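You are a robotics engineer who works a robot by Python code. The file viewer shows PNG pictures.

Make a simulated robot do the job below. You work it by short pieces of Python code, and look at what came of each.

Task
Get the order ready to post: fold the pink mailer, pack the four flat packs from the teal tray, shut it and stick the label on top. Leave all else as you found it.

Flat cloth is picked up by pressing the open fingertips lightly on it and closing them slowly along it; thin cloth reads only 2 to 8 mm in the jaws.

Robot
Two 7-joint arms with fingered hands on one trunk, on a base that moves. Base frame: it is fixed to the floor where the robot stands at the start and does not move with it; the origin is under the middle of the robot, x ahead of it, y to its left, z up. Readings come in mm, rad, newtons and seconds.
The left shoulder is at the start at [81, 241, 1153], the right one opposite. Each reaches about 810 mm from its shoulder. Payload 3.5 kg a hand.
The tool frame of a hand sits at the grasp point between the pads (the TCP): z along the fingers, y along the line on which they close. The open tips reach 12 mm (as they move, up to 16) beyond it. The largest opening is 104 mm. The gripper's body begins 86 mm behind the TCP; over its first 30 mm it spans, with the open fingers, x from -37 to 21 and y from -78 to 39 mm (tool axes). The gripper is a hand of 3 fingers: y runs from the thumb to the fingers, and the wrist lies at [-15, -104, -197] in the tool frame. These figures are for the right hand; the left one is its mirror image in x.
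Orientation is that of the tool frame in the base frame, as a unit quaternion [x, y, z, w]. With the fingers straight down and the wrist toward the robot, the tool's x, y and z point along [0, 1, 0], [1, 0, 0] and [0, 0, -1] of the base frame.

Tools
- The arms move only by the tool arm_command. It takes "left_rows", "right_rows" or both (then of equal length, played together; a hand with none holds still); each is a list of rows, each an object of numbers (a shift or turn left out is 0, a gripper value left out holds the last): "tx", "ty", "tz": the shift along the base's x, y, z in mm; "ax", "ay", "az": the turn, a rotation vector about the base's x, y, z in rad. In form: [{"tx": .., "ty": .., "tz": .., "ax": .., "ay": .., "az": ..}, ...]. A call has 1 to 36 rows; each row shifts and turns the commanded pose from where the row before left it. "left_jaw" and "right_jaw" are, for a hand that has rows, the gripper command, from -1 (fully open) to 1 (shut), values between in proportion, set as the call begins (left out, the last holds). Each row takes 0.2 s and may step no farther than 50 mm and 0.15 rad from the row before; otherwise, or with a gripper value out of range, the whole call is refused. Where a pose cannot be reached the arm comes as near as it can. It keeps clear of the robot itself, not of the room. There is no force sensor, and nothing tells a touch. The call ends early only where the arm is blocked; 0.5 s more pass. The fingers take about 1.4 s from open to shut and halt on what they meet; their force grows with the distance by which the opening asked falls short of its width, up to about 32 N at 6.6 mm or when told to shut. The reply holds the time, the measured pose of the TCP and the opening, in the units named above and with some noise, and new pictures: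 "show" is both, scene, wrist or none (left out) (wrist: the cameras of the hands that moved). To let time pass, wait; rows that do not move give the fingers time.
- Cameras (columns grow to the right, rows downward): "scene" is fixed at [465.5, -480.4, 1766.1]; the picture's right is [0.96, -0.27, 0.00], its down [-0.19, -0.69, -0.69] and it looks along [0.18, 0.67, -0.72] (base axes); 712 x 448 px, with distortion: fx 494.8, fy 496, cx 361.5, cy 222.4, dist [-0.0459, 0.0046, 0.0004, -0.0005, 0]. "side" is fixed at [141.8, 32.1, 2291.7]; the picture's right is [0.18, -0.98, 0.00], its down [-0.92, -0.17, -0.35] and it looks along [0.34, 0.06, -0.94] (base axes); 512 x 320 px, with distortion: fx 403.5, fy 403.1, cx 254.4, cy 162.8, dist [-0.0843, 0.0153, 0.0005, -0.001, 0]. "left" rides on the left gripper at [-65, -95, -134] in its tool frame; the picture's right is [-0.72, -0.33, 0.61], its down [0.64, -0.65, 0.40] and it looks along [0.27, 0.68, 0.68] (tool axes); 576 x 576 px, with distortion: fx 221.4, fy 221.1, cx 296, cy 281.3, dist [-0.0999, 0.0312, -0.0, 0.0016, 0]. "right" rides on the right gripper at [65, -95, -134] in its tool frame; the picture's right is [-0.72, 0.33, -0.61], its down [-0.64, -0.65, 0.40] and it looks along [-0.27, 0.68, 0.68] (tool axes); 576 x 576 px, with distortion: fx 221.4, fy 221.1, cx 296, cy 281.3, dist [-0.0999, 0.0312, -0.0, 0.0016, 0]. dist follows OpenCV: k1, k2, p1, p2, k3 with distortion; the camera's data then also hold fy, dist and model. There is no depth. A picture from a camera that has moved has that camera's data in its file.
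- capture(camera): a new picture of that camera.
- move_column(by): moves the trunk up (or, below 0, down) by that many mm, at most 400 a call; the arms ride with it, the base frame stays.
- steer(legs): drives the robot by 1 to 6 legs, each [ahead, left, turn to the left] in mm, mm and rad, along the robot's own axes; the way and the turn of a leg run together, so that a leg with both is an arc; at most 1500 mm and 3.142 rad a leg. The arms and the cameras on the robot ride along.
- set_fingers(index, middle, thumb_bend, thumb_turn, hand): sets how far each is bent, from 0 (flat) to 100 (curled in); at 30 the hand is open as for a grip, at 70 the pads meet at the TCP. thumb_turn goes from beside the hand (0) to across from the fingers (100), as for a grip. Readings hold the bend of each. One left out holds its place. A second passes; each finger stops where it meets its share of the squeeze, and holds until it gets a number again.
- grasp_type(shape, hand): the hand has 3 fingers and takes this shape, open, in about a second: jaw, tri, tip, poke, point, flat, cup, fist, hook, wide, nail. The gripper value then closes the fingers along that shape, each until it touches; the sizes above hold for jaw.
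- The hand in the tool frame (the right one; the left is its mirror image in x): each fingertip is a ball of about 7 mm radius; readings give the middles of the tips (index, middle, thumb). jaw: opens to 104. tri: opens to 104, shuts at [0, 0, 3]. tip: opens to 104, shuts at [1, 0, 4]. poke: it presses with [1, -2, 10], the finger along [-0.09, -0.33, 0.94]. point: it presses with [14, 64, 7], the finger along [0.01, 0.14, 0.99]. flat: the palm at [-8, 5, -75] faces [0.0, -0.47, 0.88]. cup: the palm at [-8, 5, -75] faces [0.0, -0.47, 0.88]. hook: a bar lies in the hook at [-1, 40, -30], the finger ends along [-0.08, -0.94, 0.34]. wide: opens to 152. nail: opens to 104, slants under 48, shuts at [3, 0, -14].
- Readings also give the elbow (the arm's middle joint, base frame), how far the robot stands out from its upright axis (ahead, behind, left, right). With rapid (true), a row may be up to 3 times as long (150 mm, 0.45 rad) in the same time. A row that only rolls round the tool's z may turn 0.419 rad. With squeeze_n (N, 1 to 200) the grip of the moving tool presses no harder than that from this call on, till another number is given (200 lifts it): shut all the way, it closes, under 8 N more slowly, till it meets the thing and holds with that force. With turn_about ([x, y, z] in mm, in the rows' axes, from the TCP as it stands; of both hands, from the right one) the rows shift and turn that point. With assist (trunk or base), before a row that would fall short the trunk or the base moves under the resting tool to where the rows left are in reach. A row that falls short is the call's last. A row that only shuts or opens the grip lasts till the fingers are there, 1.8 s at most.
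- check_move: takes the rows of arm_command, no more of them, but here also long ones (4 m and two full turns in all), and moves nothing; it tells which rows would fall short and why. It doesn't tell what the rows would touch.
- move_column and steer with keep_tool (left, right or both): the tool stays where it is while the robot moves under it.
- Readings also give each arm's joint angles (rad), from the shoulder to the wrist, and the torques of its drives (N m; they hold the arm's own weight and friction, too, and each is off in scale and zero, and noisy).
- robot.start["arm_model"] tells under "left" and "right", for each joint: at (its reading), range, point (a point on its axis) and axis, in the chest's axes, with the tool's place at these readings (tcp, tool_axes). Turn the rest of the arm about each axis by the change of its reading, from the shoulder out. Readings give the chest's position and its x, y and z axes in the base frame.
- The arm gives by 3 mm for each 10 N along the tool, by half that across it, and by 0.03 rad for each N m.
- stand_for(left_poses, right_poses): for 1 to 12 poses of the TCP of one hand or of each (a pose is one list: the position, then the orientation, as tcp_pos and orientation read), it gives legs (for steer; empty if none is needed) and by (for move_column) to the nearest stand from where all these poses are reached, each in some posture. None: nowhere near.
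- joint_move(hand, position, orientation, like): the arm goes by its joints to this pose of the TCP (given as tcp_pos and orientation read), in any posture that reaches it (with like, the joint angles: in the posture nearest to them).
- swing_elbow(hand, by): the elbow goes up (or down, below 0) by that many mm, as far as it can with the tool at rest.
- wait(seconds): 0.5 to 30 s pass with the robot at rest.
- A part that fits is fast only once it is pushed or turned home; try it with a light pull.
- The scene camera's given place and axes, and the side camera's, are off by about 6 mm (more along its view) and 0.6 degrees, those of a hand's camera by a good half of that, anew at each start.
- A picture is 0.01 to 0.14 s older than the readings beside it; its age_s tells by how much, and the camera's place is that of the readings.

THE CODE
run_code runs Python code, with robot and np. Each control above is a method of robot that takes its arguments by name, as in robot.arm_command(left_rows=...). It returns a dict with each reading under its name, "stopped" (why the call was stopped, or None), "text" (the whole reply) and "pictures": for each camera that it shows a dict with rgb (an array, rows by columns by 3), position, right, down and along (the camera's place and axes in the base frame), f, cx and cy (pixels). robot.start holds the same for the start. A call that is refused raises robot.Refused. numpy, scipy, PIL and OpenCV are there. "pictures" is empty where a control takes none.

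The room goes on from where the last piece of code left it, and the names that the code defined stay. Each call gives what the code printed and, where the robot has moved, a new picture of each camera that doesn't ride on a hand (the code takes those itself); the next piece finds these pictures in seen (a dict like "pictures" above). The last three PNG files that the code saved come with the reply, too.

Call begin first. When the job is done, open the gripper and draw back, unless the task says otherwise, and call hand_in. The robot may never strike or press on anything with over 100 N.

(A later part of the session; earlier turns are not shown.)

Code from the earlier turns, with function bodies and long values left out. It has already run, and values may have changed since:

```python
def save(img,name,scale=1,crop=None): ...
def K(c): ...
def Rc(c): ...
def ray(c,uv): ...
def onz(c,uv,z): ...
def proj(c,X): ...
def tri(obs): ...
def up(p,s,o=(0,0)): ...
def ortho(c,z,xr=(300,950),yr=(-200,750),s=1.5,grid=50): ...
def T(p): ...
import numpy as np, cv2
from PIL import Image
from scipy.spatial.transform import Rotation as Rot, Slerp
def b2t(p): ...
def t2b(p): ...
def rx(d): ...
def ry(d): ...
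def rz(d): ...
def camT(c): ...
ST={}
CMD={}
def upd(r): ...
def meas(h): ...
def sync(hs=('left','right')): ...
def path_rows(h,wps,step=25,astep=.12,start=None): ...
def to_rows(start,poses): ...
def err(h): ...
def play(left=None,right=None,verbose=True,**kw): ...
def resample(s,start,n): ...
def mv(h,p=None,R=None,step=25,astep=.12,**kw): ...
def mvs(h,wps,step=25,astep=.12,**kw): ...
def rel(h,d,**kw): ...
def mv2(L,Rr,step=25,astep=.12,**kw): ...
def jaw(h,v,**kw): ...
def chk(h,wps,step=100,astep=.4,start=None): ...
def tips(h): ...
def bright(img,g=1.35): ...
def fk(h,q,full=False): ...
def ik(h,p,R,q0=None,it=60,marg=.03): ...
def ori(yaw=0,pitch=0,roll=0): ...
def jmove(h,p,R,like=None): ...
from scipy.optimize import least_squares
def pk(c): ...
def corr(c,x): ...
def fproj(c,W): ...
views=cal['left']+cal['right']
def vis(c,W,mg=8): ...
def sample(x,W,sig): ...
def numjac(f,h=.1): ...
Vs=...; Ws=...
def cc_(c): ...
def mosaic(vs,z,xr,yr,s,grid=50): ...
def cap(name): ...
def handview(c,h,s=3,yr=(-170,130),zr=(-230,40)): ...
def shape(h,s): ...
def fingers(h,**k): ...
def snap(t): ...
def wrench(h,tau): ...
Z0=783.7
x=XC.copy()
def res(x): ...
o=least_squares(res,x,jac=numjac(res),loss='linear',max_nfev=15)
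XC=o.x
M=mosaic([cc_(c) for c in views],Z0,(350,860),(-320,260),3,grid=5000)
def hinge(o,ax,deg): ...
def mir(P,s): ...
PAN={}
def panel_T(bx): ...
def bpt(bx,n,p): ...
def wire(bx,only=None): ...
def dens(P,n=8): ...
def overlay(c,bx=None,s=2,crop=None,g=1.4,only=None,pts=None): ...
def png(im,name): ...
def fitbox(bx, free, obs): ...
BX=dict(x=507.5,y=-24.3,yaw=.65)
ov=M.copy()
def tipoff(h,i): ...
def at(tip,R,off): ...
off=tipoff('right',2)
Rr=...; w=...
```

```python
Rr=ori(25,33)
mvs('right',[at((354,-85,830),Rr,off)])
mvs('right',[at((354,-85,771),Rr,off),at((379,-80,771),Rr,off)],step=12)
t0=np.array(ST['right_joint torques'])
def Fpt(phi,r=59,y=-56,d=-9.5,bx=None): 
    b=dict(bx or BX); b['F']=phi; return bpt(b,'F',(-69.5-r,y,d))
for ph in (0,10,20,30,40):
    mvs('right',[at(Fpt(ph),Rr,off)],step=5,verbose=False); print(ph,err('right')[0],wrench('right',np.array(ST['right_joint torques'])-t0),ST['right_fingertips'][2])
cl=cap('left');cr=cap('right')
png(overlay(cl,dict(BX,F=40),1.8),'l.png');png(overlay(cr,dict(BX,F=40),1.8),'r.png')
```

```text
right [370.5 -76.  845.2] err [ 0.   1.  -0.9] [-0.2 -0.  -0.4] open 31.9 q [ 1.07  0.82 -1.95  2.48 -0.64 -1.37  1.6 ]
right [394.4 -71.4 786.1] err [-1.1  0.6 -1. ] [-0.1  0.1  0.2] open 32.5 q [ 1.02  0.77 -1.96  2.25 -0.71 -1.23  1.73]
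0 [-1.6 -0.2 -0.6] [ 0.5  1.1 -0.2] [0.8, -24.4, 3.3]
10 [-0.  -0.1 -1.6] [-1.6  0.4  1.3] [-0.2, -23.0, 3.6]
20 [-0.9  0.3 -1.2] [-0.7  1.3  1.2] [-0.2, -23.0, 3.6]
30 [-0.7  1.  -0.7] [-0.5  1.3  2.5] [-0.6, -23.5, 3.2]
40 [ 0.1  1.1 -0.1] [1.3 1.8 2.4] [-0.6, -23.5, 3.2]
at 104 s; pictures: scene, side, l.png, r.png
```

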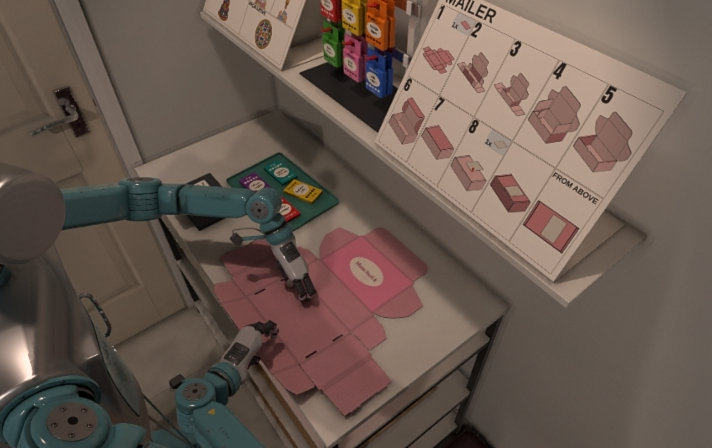

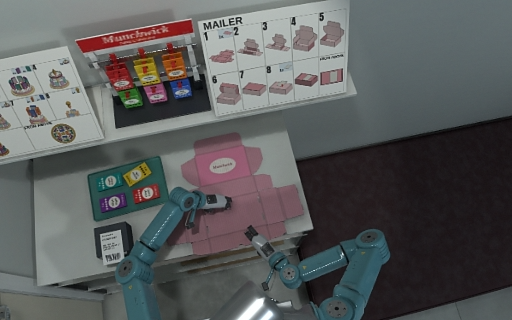

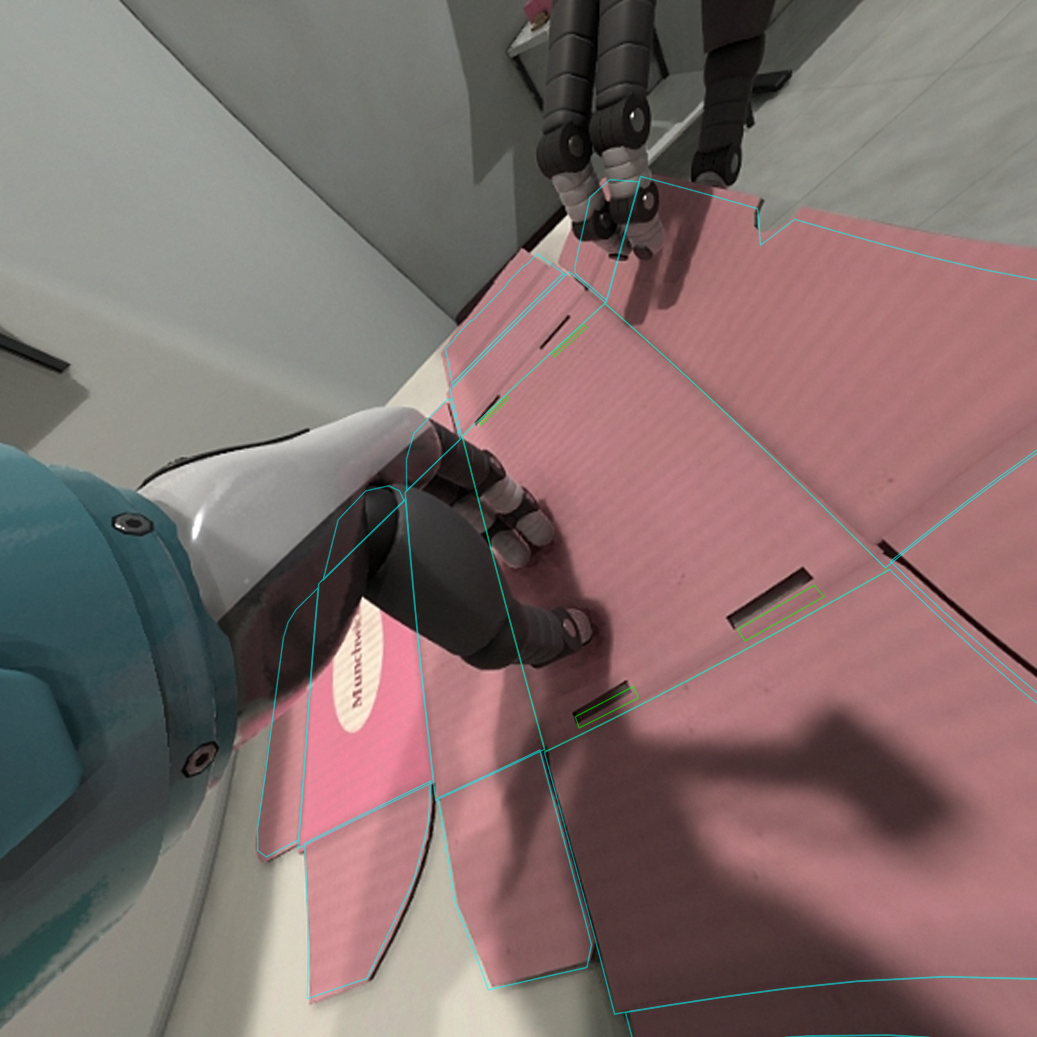

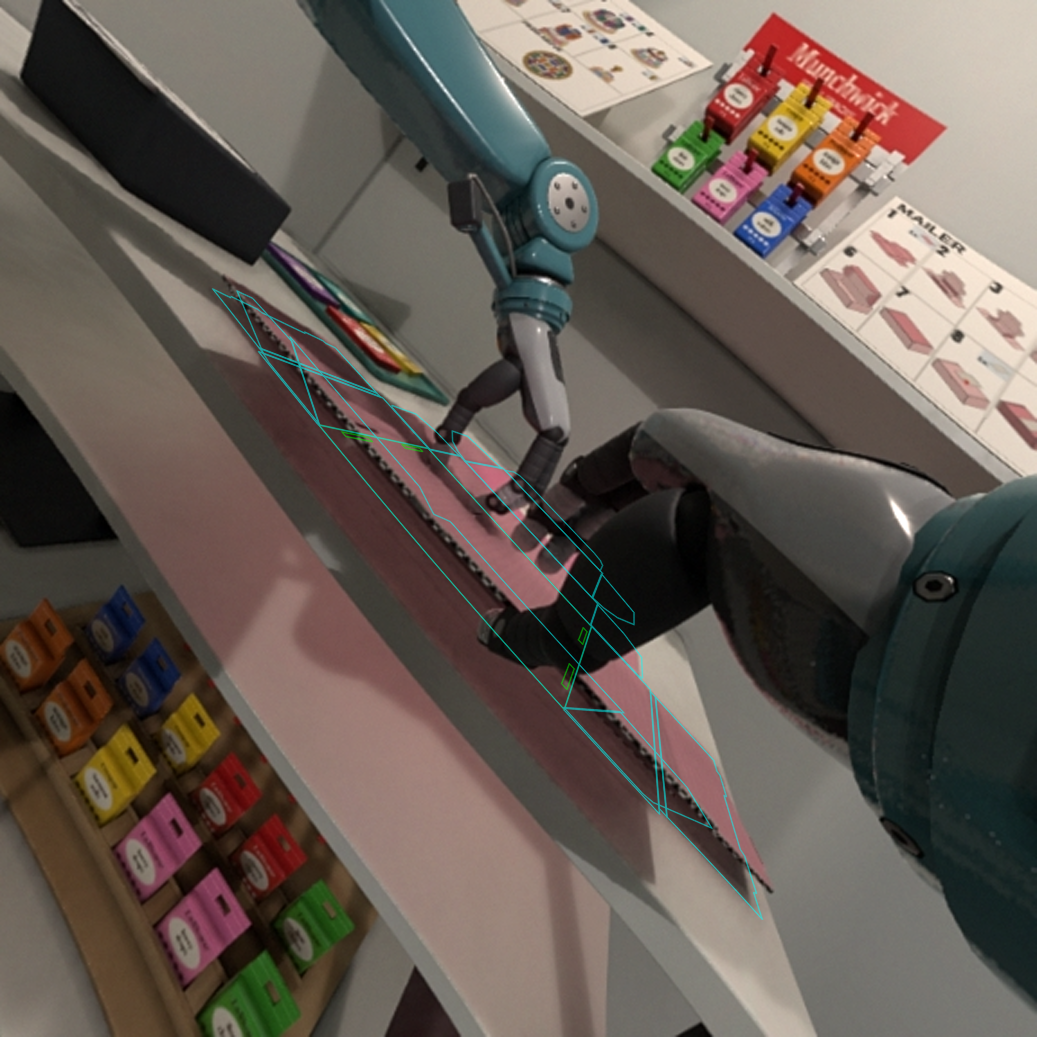

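```python
print(err('left'),tips('left'))
mvs('right',[at(Fpt(ph),Rr,off) for ph in (30,20,10,0,-3)],step=5)
cl=cap('left'); png(overlay(cl,dict(BX,F=10),1.5),'a.png')
rel('left',(0,0,15),step=8)
mv('left',(468,30,806),ori(-88))
mv('left',(468,30,790),step=4)
cl=cap('left');cr=cap('right')
png(overlay(cl,dict(BX,F=10),1.5),'l.png');png(overlay(cr,dict(BX,F=10),1.5),'r.png')
```

```text
(array([1.9, 0.8, 7. ]), array([-0.1, -0.3,  0.1])) [[537.5   2.2 794.3]
 [554.3   5.1 794.6]
 [538.8  55.3 795.6]]
right [395.8 -74.1 786.7] err [-0.9 -0.3 -0.5] [-0.2  0.   0.1] open 30.0 q [ 1.03  0.78 -1.96  2.25 -0.71 -1.23  1.73]
left [539.5  28.4 807.1] err [-0.5  0.4  0.6] [ 0.1 -0.   0.1] open 37.0 q [ 1.18  0.34 -1.12  1.28  1.42 -1.13 -0.77]
left [468.3  30.5 805.3] err [ 0.3  0.5 -0.7] [-0.  -0.1  0. ] open 37.0 q [ 1.08  0.48 -1.15  1.64  1.34 -1.13 -0.6 ]
left [468.7  29.3 794.8] err [ 0.7 -0.7  4.8] [-0.1 -0.1  0. ] open 37.8 q [ 1.06  0.47 -1.15  1.61  1.34 -1.11 -0.62]
at 110 s; pictures: scene, side, a.png, l.png, r.png
```

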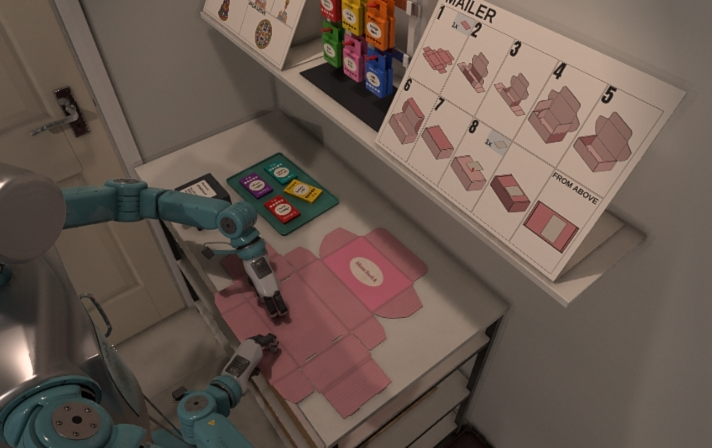

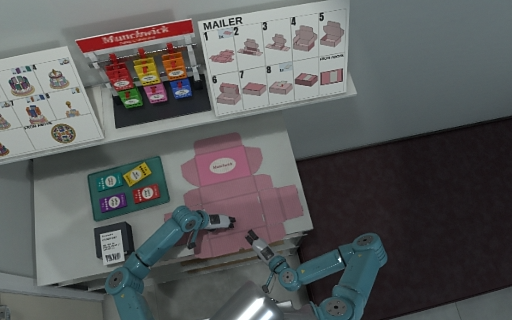

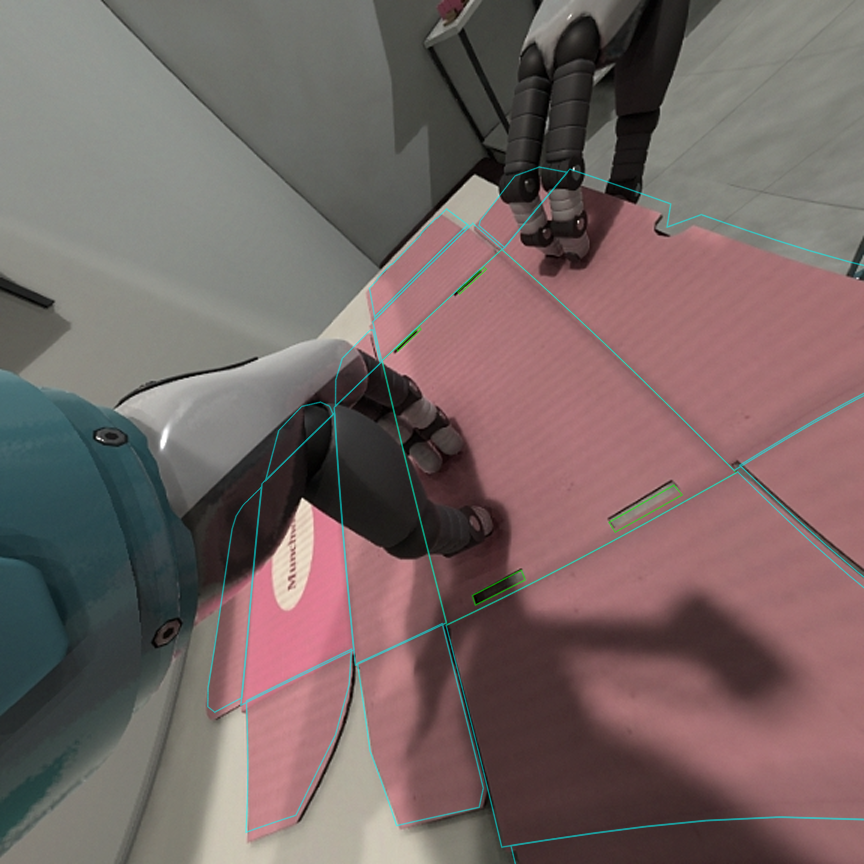

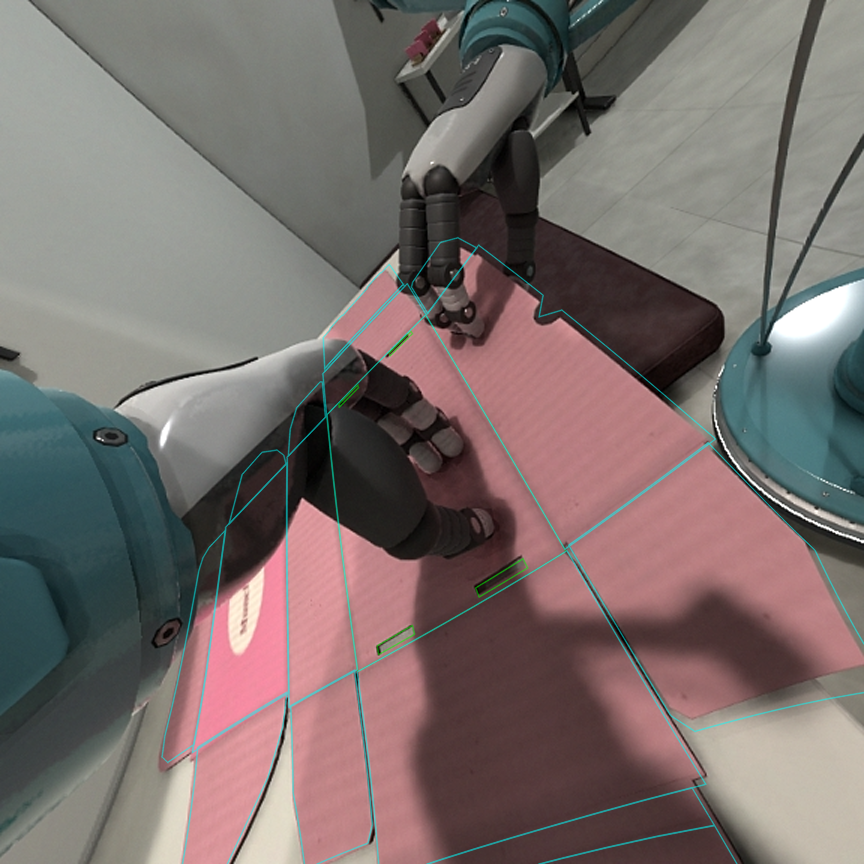

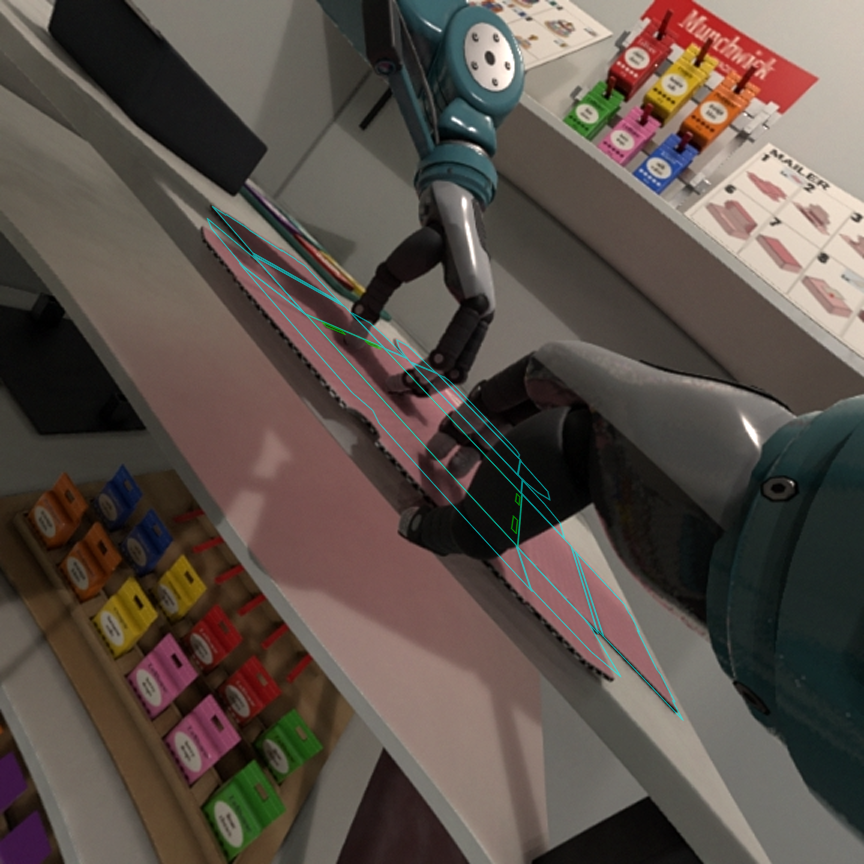

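```python
t0=np.array(ST['right_joint torques'])
off=np.array([0,-23,3.])
def Rf(ph): return ori(np.interp(ph,[30,90],[25,10]),np.interp(ph,[30,90,130],[33,5,-10]))
for ph in range(0,91,10):
    mvs('right',[at(Fpt(ph),Rf(ph),off)],step=5,verbose=False); print(ph,err('right')[0],wrench('right',np.array(ST['right_joint torques'])-t0),ST['right_fingertips'][2],err('left')[0])
cl=cap('left');cr=cap('right')
png(overlay(cl,dict(BX,F=90),1.5),'l.png');png(overlay(cr,dict(BX,F=90),1.5),'r.png')
```

```text
0 [-0.9 -0.3 -0.3] [-0.4 -1.3  1.8] [0.7, -24.4, 2.4] [ 0.8 -0.9  5.1]
10 [ 0.3  0.2 -1.5] [-0.9 -2.5  4.5] [0.3, -24.3, 1.6] [ 0.9 -0.6  5.1]
20 [-1.   1.1 -1.5] [-0.1 -0.   5.2] [-0.6, -23.5, 2.3] [ 0.9 -0.4  5. ]
30 [ 0.3  0.9 -1.1] [ 0.  -0.8  5.6] [-0.6, -23.5, 2.3] [ 0.6 -0.3  5.2]
40 [-0.3 -0.4 -2.5] [1.9 1.8 4.2] [-0.1, -24.0, 1.8] [ 1.2 -1.7  5.7]
50 [-0.9 -0.1 -1. ] [3.2 1.7 5.5] [-0.5, -24.2, 2.6] [ 1.4 -1.7  6. ]
60 [-2.2 -0.2 -2.2] [5.  1.4 5.5] [-0.3, -24.2, 2.2] [ 1.7 -1.5  5.5]
70 [-1.4  0.1 -1.6] [7.5 4.2 4.6] [-0.5, -23.4, 3.1] [ 1.6 -1.4  5.5]
80 [-2.2 -0.7 -1.6] [7.6 4.  5.4] [-0.4, -22.6, 3.5] [ 1.7 -1.6  5.8]
90 [-0.9 -0.5 -1.7] [7.7 3.2 3.8] [-0.4, -22.6, 3.5] [2.  0.2 4.7]
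at 121 s; pictures: scene, side, l.png, r.png
```

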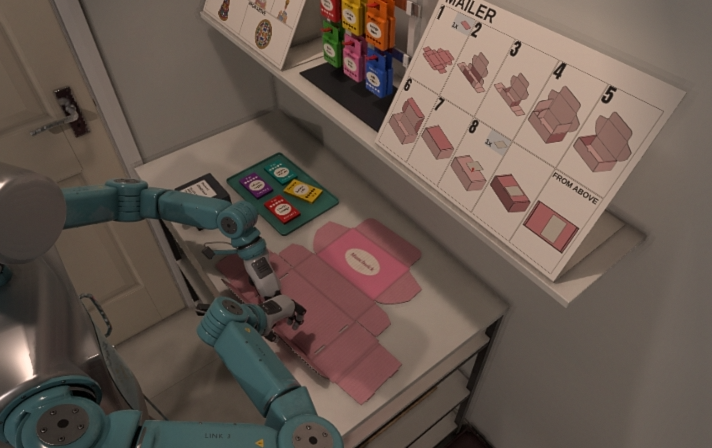

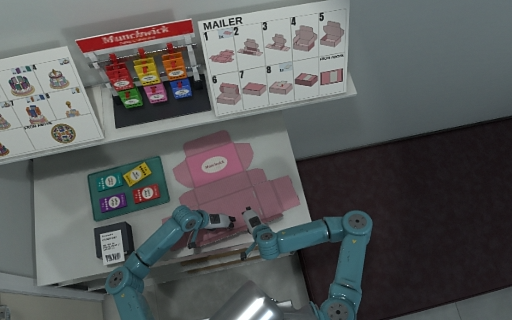

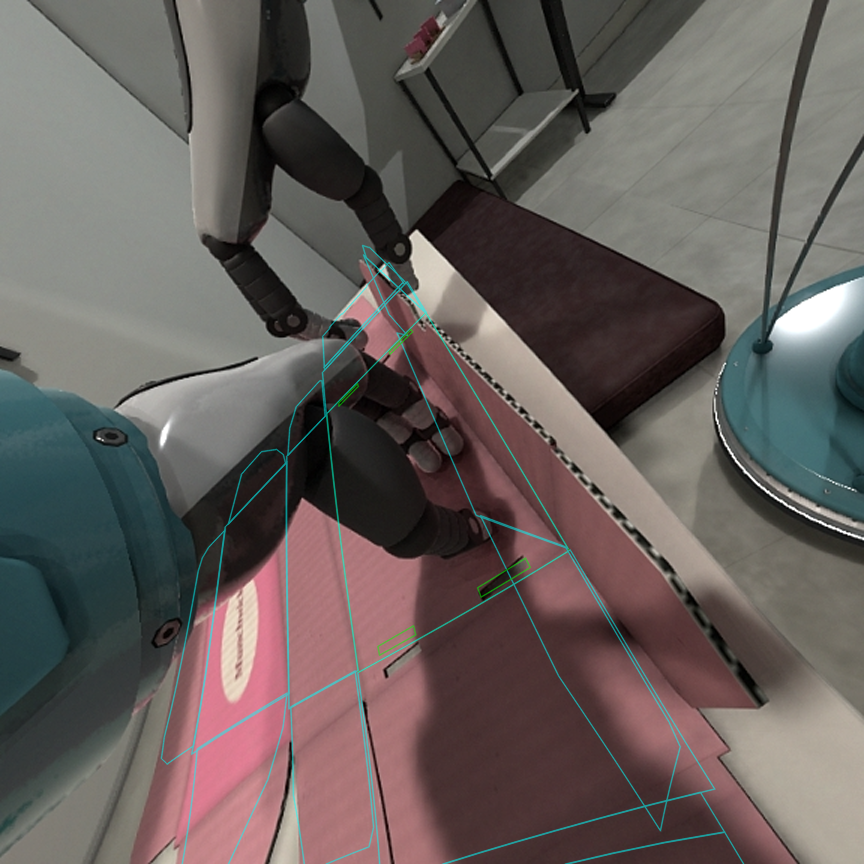

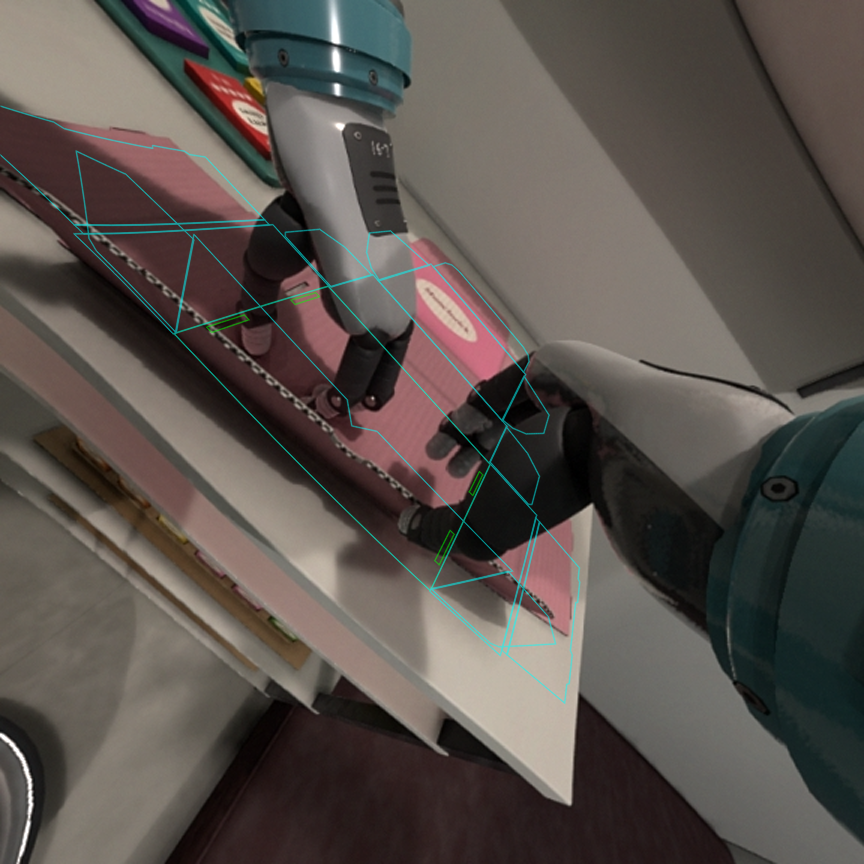

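```python
u=lambda x,y,s=1.5,o=(0,0): up((x,y),s,o)
b1=fitbox(dict(BX,F=70,yaw=8),['x','y','yaw','F'],[
 (cl,u(402,660),'base',(36,106.3)),(cl,u(502,578),'base',(-36,106.3)),(cl,u(239,645),'lid',(206.5,0)),(cr,u(447,311),'lid',(206.5,0)),(cr,u(296,288),'base',(36,106.3)),
 (cl,u(762,703),'eFL',(-122,174.5,-1)),(cl,u(362,262),'eFR',(-122,-174.5,-1)),(cr,u(552,612),'eFR',(-122,-174.5,-1))])
print(tips('right'))
mvs('right',[at(Fpt(ph,r=59),Rf(ph),off) for ph in (80,70,60,50,40)],step=5)
cl=cap('left');cr=cap('right')
png(overlay(cl,dict(b1,F=45),1.5),'l.png');png(overlay(cr,dict(b1,F=45),1.5),'r.png')
```

```text
{'x': 524.24, 'y': -17.85, 'yaw': 9.3, 'F': 68.21} res [[-1.3, 1.4], [-1.5, 0.4], [-1.9, -6.8], [-0.0, -1.9], [0.4, 0.1], [1.8, -0.1], [-4.6, 3.9], [5.1, 0.8]]
[[472.  -67.4 844.4]
 [474.2 -84.8 844.2]
 [428.8 -82.  840.5]]
right [405.  -73.2 827.5] err [ 0.2  1.2 -0.4] [-0.2 -0.1 -0.2] open 30.9 q [ 1.13  0.77 -1.89  2.39 -0.44 -1.32  1.61]
at 125 s; pictures: scene, side, l.png, r.png
```

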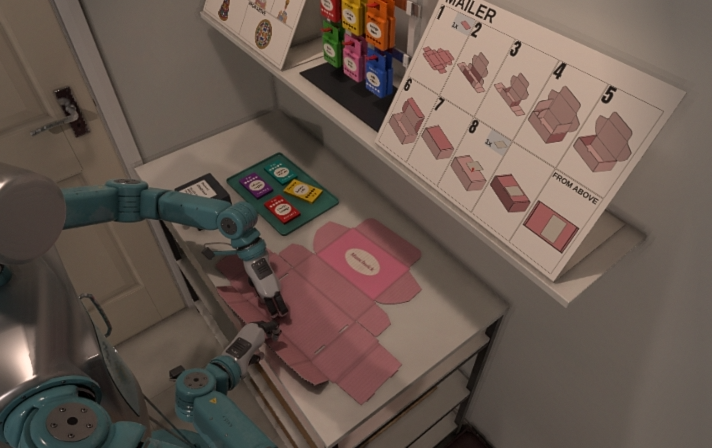

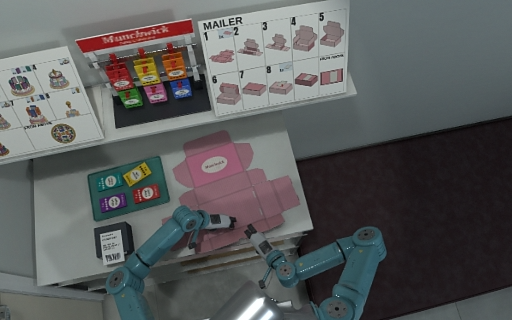

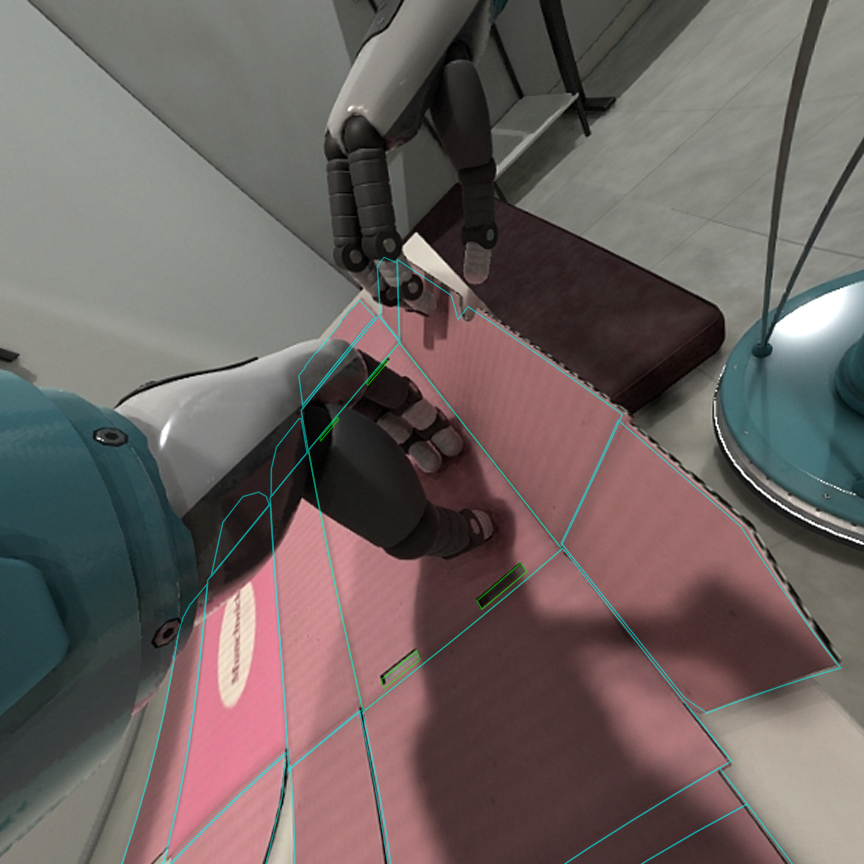

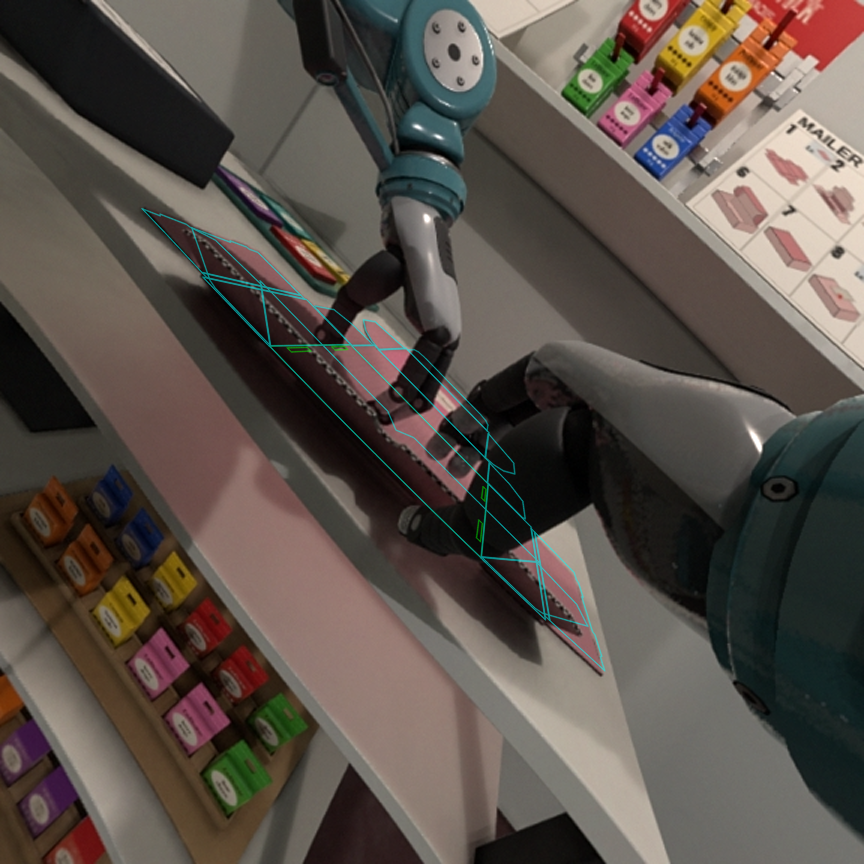

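```python
BX=dict(b1,F=45)
mvs('right',[(CMD['right'][0]+(0,0,45),None),((450,-220,900),ori(40,10))])
rel('left',(0,0,18),step=8)
def bxp(x,y,z=0,bx=None): return bpt(bx or BX,'base',(x,y,z))
mv('left',bxp(0,20,30),ori(BX['yaw']-90),jaw=-1)
jaw('left',-1)
mv('left',bxp(0,20,7.5),step=6); print(ST['left_fingertips'],tips('left')[:,2])
tgt=dict(BX,x=497,y=-24,yaw=0)
mv('left',bxp(0,20,7.5,tgt),ori(-90),step=4,astep=.03)
cl=cap('left');cr=cap('right')
png(overlay(cl,tgt,1.5),'l.png');png(overlay(cr,tgt,1.5),'r.png')
```

```text
right err [-41.1 136.  -26.1] [  8.9 -14.8 -16.4]
['time_s: 126.4', 'right hand out of reach, approached as far as the arm can: row 3 (row 3: joint 4 at its end (1 is at the shoulder); short by 12.0 mm and 0.035 rad)', "right joints allow a turn about the tool's z of: [1.396, -1.396]"]
Traceback (most recent call last):
  File "code24", line 3, in <module>
    mvs('right',[(CMD['right'][0]+(0,0,45),None),((450,-220,900),ori(40,10))])
    ~~~^^^^^^^^^^^^^^^^^^^^^^^^^^^^^^^^^^^^^^^^^^^^^^^^^^^^^^^^^^^^^^^^^^^^^^^
RuntimeError: stopped: None
at 126 s; pictures: scene, side
```

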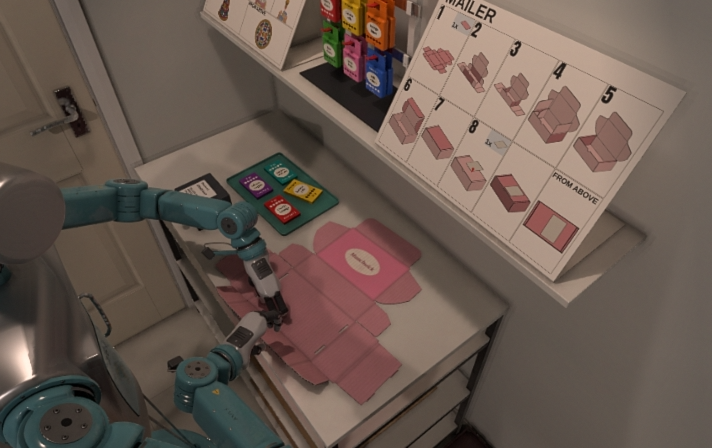

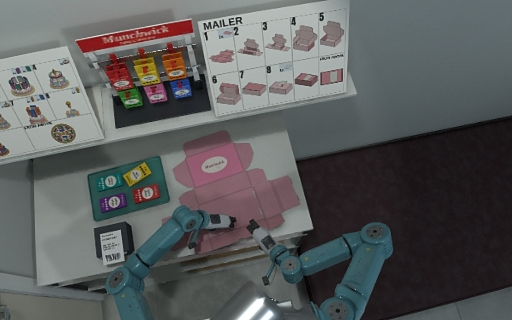

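```python
_play=play
def play(left=None,right=None,check=True,**kw):
    if check:
        a={}
        seq={h:list(s) for h,s in (('left',left),('right',right)) if s}
        n=max(len(s) for s in seq.values())
        if n>1:
            idx=np.unique(np.linspace(0,n-1,min(n,36)).round().astype(int))
            for h,s in seq.items():
                s=s+[s[-1]]*(n-len(s)); a[h+'_rows']=to_rows(CMD[h],[s[i] for i in idx])
            t=robot.check_move(**a)['text']
            if 'short' in t: raise RuntimeError('PRECHECK (n=%d): '%len(idx)+' | '.join(l for l in t.split('\n') if 'short' in l))
    return _play(left,right,**kw)
print(meas('right')[0])
mvs('right',[((430,-110,875),ori(35,15)),((500,-220,900),ori(55,5))])
rel('left',(0,0,18),step=8)
def bxp(x,y,z=0,bx=None): return bpt(bx or BX,'base',(x,y,z))
mv('left',bxp(0,20,30),ori(BX['yaw']-90),jaw=-1)
jaw('left',-1)
mv('left',bxp(0,20,6.5),step=6); print(ST['left_fingertips'],tips('left')[:,2])
tgt=dict(BX,x=497,y=-24,yaw=0)
mv('left',bxp(0,20,6.5,tgt),ori(-90),step=4,astep=.03)
cl=cap('left');cr=cap('right')
png(overlay(cl,tgt,1.5),'l.png');png(overlay(cr,tgt,1.5),'r.png')
```

```text
[408.9 -84.  873.9]
right [ 499.9 -219.1  900.3] err [-0.1  0.9  0.3] [ 0.   0.1 -0.1] open 30.9 q [ 1.98  1.1  -2.1   1.93  1.78 -0.53 -0.3 ]
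left [467.8  30.5 808. ] err [-0.2  0.5  0. ] [ 0.1 -0.   0. ] open 35.5 q [ 1.09  0.48 -1.16  1.64  1.35 -1.12 -0.59]
left [521.4   1.6 813.1] err [ 0.4 -0.3 -0.6] [-0.2  0.1 -0.1] open 97.3 q [ 1.15  0.33 -1.14  1.41  1.31 -1.1  -0.56]
left [521.2   1.6 813.1] err [ 0.2 -0.3 -0.6] [-0.2 -0.1 -0.1] open 96.9 q [ 1.15  0.33 -1.14  1.41  1.31 -1.1  -0.55]
left [521.9   1.1 793.9] err [ 0.9 -0.8  3.7] [-1.  -0.5 -0.1] open 96.6 q [ 1.12  0.32 -1.14  1.36  1.31 -1.05 -0.61]
[[-5.7, 53.8, 4.1], [11.5, 58.3, 2.8], [0.5, -59.4, 1.0]] [790.7 792.2 791.8]
left [498.5  -3.6 793.4] err [1.5 0.4 3.2] [-0.7 -0.8  0.5] open 98.3 q [ 1.11  0.32 -1.15  1.41  1.36 -1.1  -0.72]
at 135 s; pictures: scene, side, l.png, r.png
```

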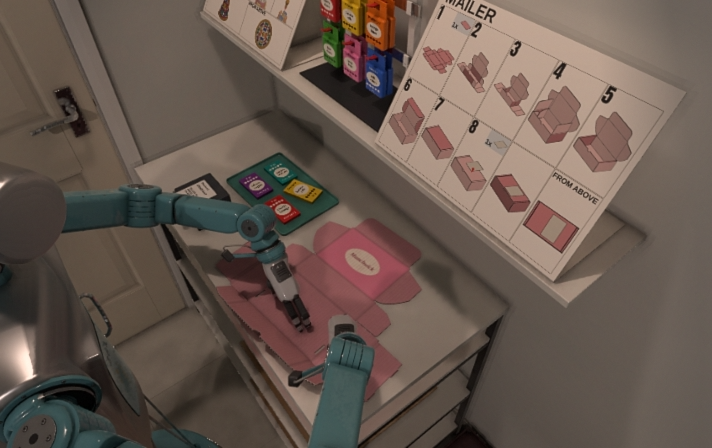

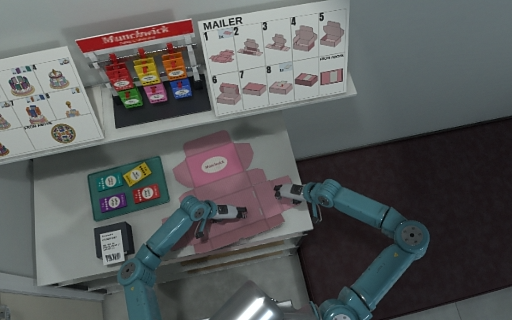

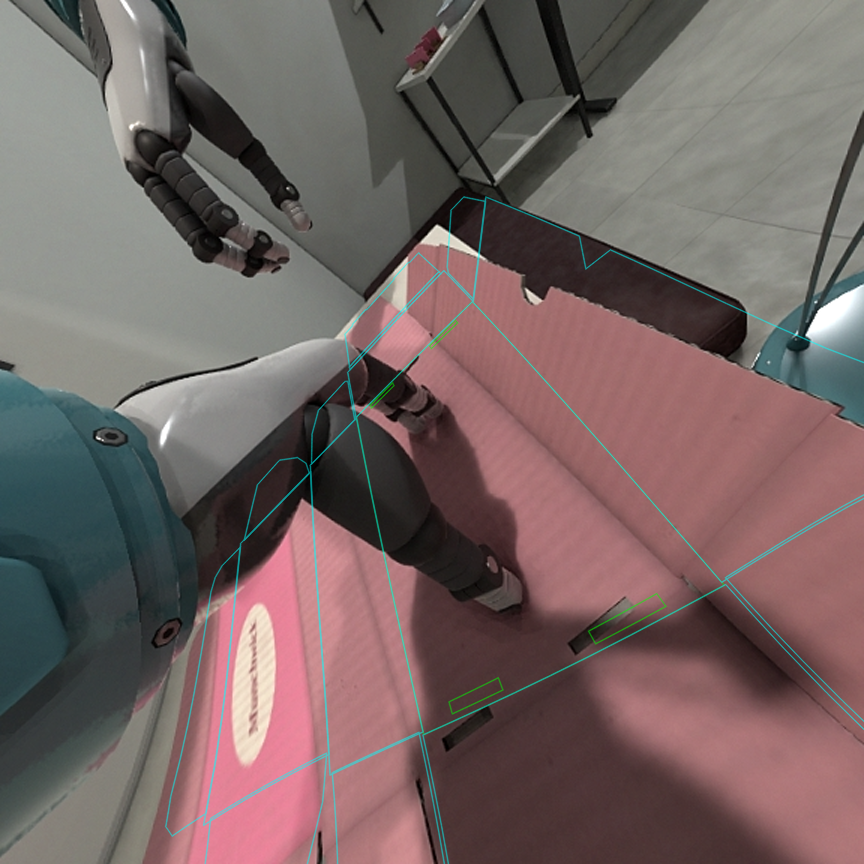

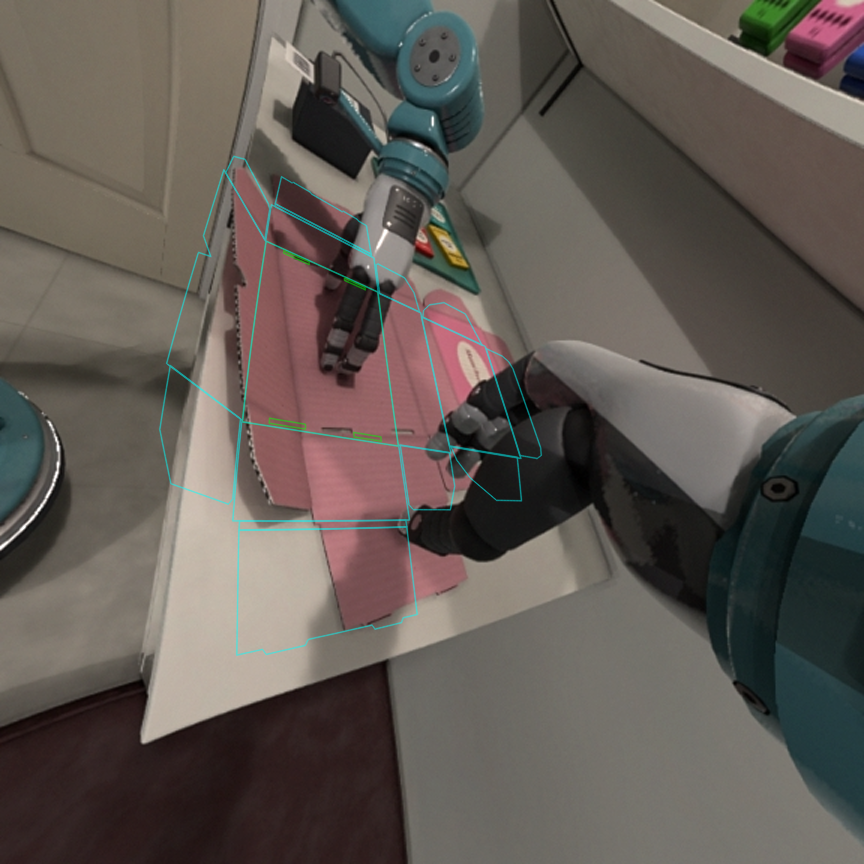

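```python
rel('left',(0,0,85),step=20)
mv('right',(520,-290,920),ori(55,5))
def Fw(bx,r,y,d=-1.2): return bpt(bx,'F',(-69.5-r,y,d))
Rg=ori(BX['yaw']-10,22)
pg=Fw(BX,56,65); print(pg)
mv('left',Fw(BX,100,65)+(15,0,10),Rg,jaw=.35)
mv('left',pg,step=10)
cl=cap('left');cr=cap('right')
png(overlay(cl,BX,1.5),'l.png');png(overlay(cr,BX,1.5),'r.png')
```

```text
left [496.8  -4.2 875.1] err [-0.2 -0.2 -0.1] [-0.2 -0.1 -0.2] open 98.7 q [ 1.25  0.35 -1.12  1.52  1.43 -1.24 -0.59]
right [ 519.7 -291.3  918.8] err [-0.3 -1.3 -1.2] [ 0.   0.1 -0.1] open 30.9 q [ 1.93  1.21 -1.96  1.75  2.04 -0.71 -0.66]
[405.2  28.5 822.4]
Traceback (most recent call last):
  File "code26", line 7, in <module>
    mv('left',Fw(BX,100,65)+(15,0,10),Rg,jaw=.35)
    ~~^^^^^^^^^^^^^^^^^^^^^^^^^^^^^^^^^^^^^^^^^^^
  File "code25", line 13, in play
    if 'short' in t: raise RuntimeError('PRECHECK (n=%d): '%len(idx)+' | '.join(l for l in t.split('\n') if 'short' in l))
                     ^^^^^^^^^^^^^^^^^^^^^^^^^^^^^^^^^^^^^^^^^^^^^^^^^^^^^^^^^^^^^^^^^^^^^^^^^^^^^^^^^^^^^^^^^^^^^^^^^^^^^
RuntimeError: PRECHECK (n=14): left hand would fall short: row 14 (row 14: the arm would meet the robot's body; short by 8.0 mm and 0.122 rad; the last pose is in reach with the trunk moved by 100.0 mm; with assist the robot looks for a place from which the rows are in reach)
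at 139 s; pictures: scene, side
```

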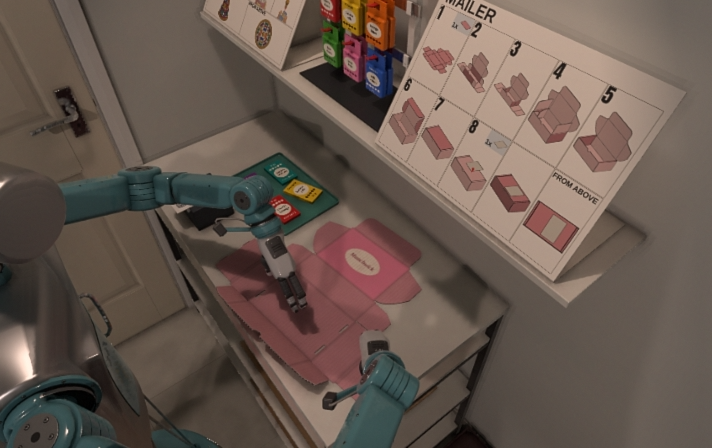

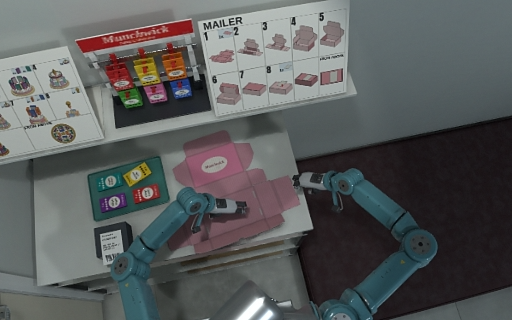

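```python
tgt=dict(BX,x=500,y=-68,yaw=-3)
def Rg_(bx,al=-32,pt=30): return ori(bx['yaw'],pt)@ry(al)
for al,pt in((-32,30),(-40,35),(-32,20)):
    r=chk('left',[(Fw(BX,95,75)+(15,15,10),Rg_(BX,al,pt)),(Fw(BX,56,75),Rg_(BX,al,pt)),(Fw(tgt,56,75),Rg_(tgt,al,pt)),(Fw(dict(tgt,F=12),56,75),Rg_(tgt,al,pt+10))])
```

```text
left every row is in reach
left fingertips at the last pose, as now bent (base frame): [[392.0, 163.0, 832.0], [394.0, 179.0, 825.0], [304.0, 140.0, 754.0]]
left every row is in reach
left fingertips at the last pose, as now bent (base frame): [[388.0, 162.0, 836.0], [392.0, 176.0, 829.0], [308.0, 141.0, 751.0]]
left every row is in reach
left fingertips at the last pose, as now bent (base frame): [[397.0, 165.0, 824.0], [398.0, 180.0, 816.0], [299.0, 138.0, 763.0]]
at 139 s; pictures: scene, side
```

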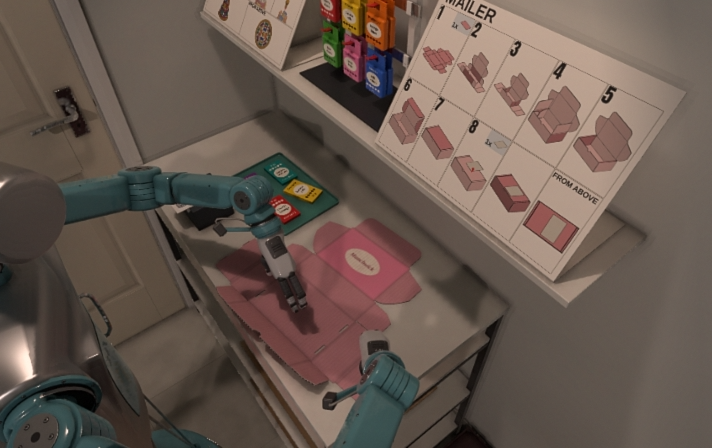

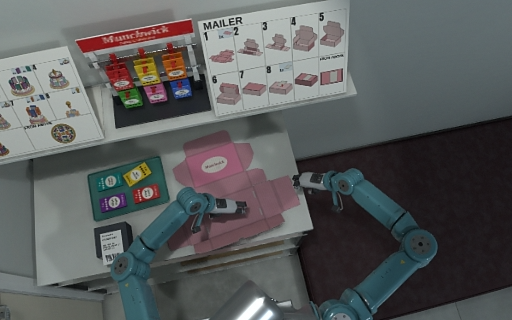

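```python
mv('left',Fw(BX,95,75)+(20,15,20),Rg_(BX,-32,35),jaw=.35)
mvs('left',[(Fw(BX,90,80),None),(Fw(BX,56,70),None)],step=10)
cl=cap('left');cr=cap('right')
png(overlay(cl,BX,1.5),'l.png');png(overlay(cr,BX,1.5),'r.png')
```

```text
left [396.5  50.  869. ] err [ 0.1  1.1 -1. ] [0.3 0.2 0.2] open 33.9 q [-0.26  0.21 -0.59  2.4  -0.59 -0.64  0.94]
left [405.7  34.3 822.9] err [1.3 0.9 0.5] [0.3 0.1 0.1] open 33.9 q [-0.25  0.17 -0.58  2.2  -0.73 -0.5   1.09]
at 144 s; pictures: scene, side, l.png, r.png
```

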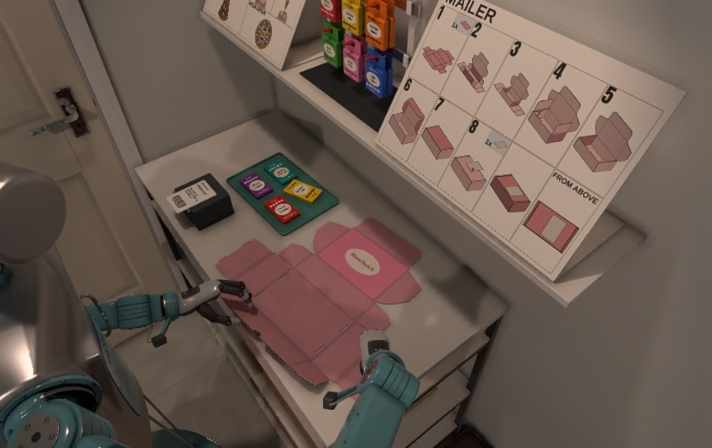

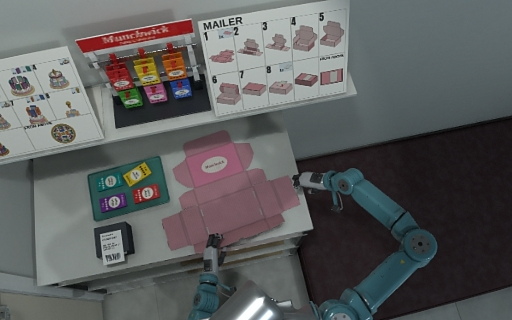

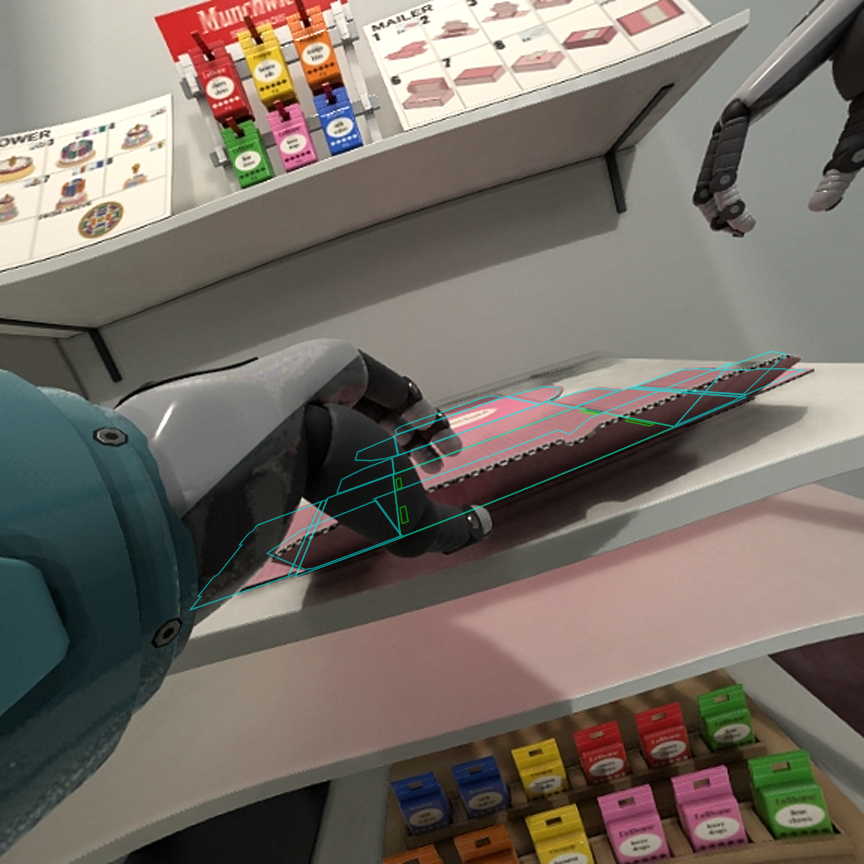

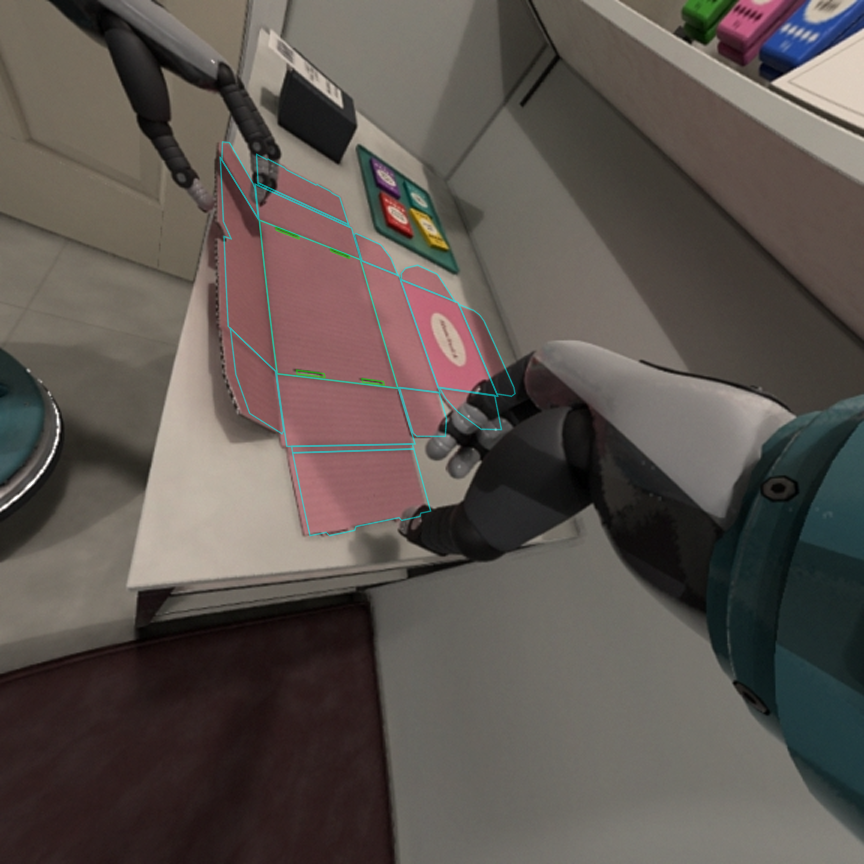

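```python
jaw('left',1,squeeze_n=15); print(ST['left_fingertips'])
mv('left',Fw(tgt,56,70),Rg_(tgt,-32,35),step=8,astep=.04)
cl=cap('left');cr=cap('right')
png(overlay(cl,tgt,1.5),'l.png');png(overlay(cr,tgt,1.5),'r.png')
```

```text
left [405.6  34.5 823. ] err [1.2 1.  0.6] [0.3 0.1 0.1] open 3.1 q [-0.25  0.17 -0.58  2.2  -0.73 -0.5   1.09]
[[-5.0, 2.8, 1.7], [9.9, 4.9, 4.4], [0.5, -10.0, 2.7]]
left [395.8   9.  823. ] err [1.9 1.3 0.6] [ 0.3 -0.2  0.3] open 2.5 q [-0.11  0.34 -0.68  2.2  -0.51 -0.48  1.05]
at 148 s; pictures: scene, side, l.png, r.png
```

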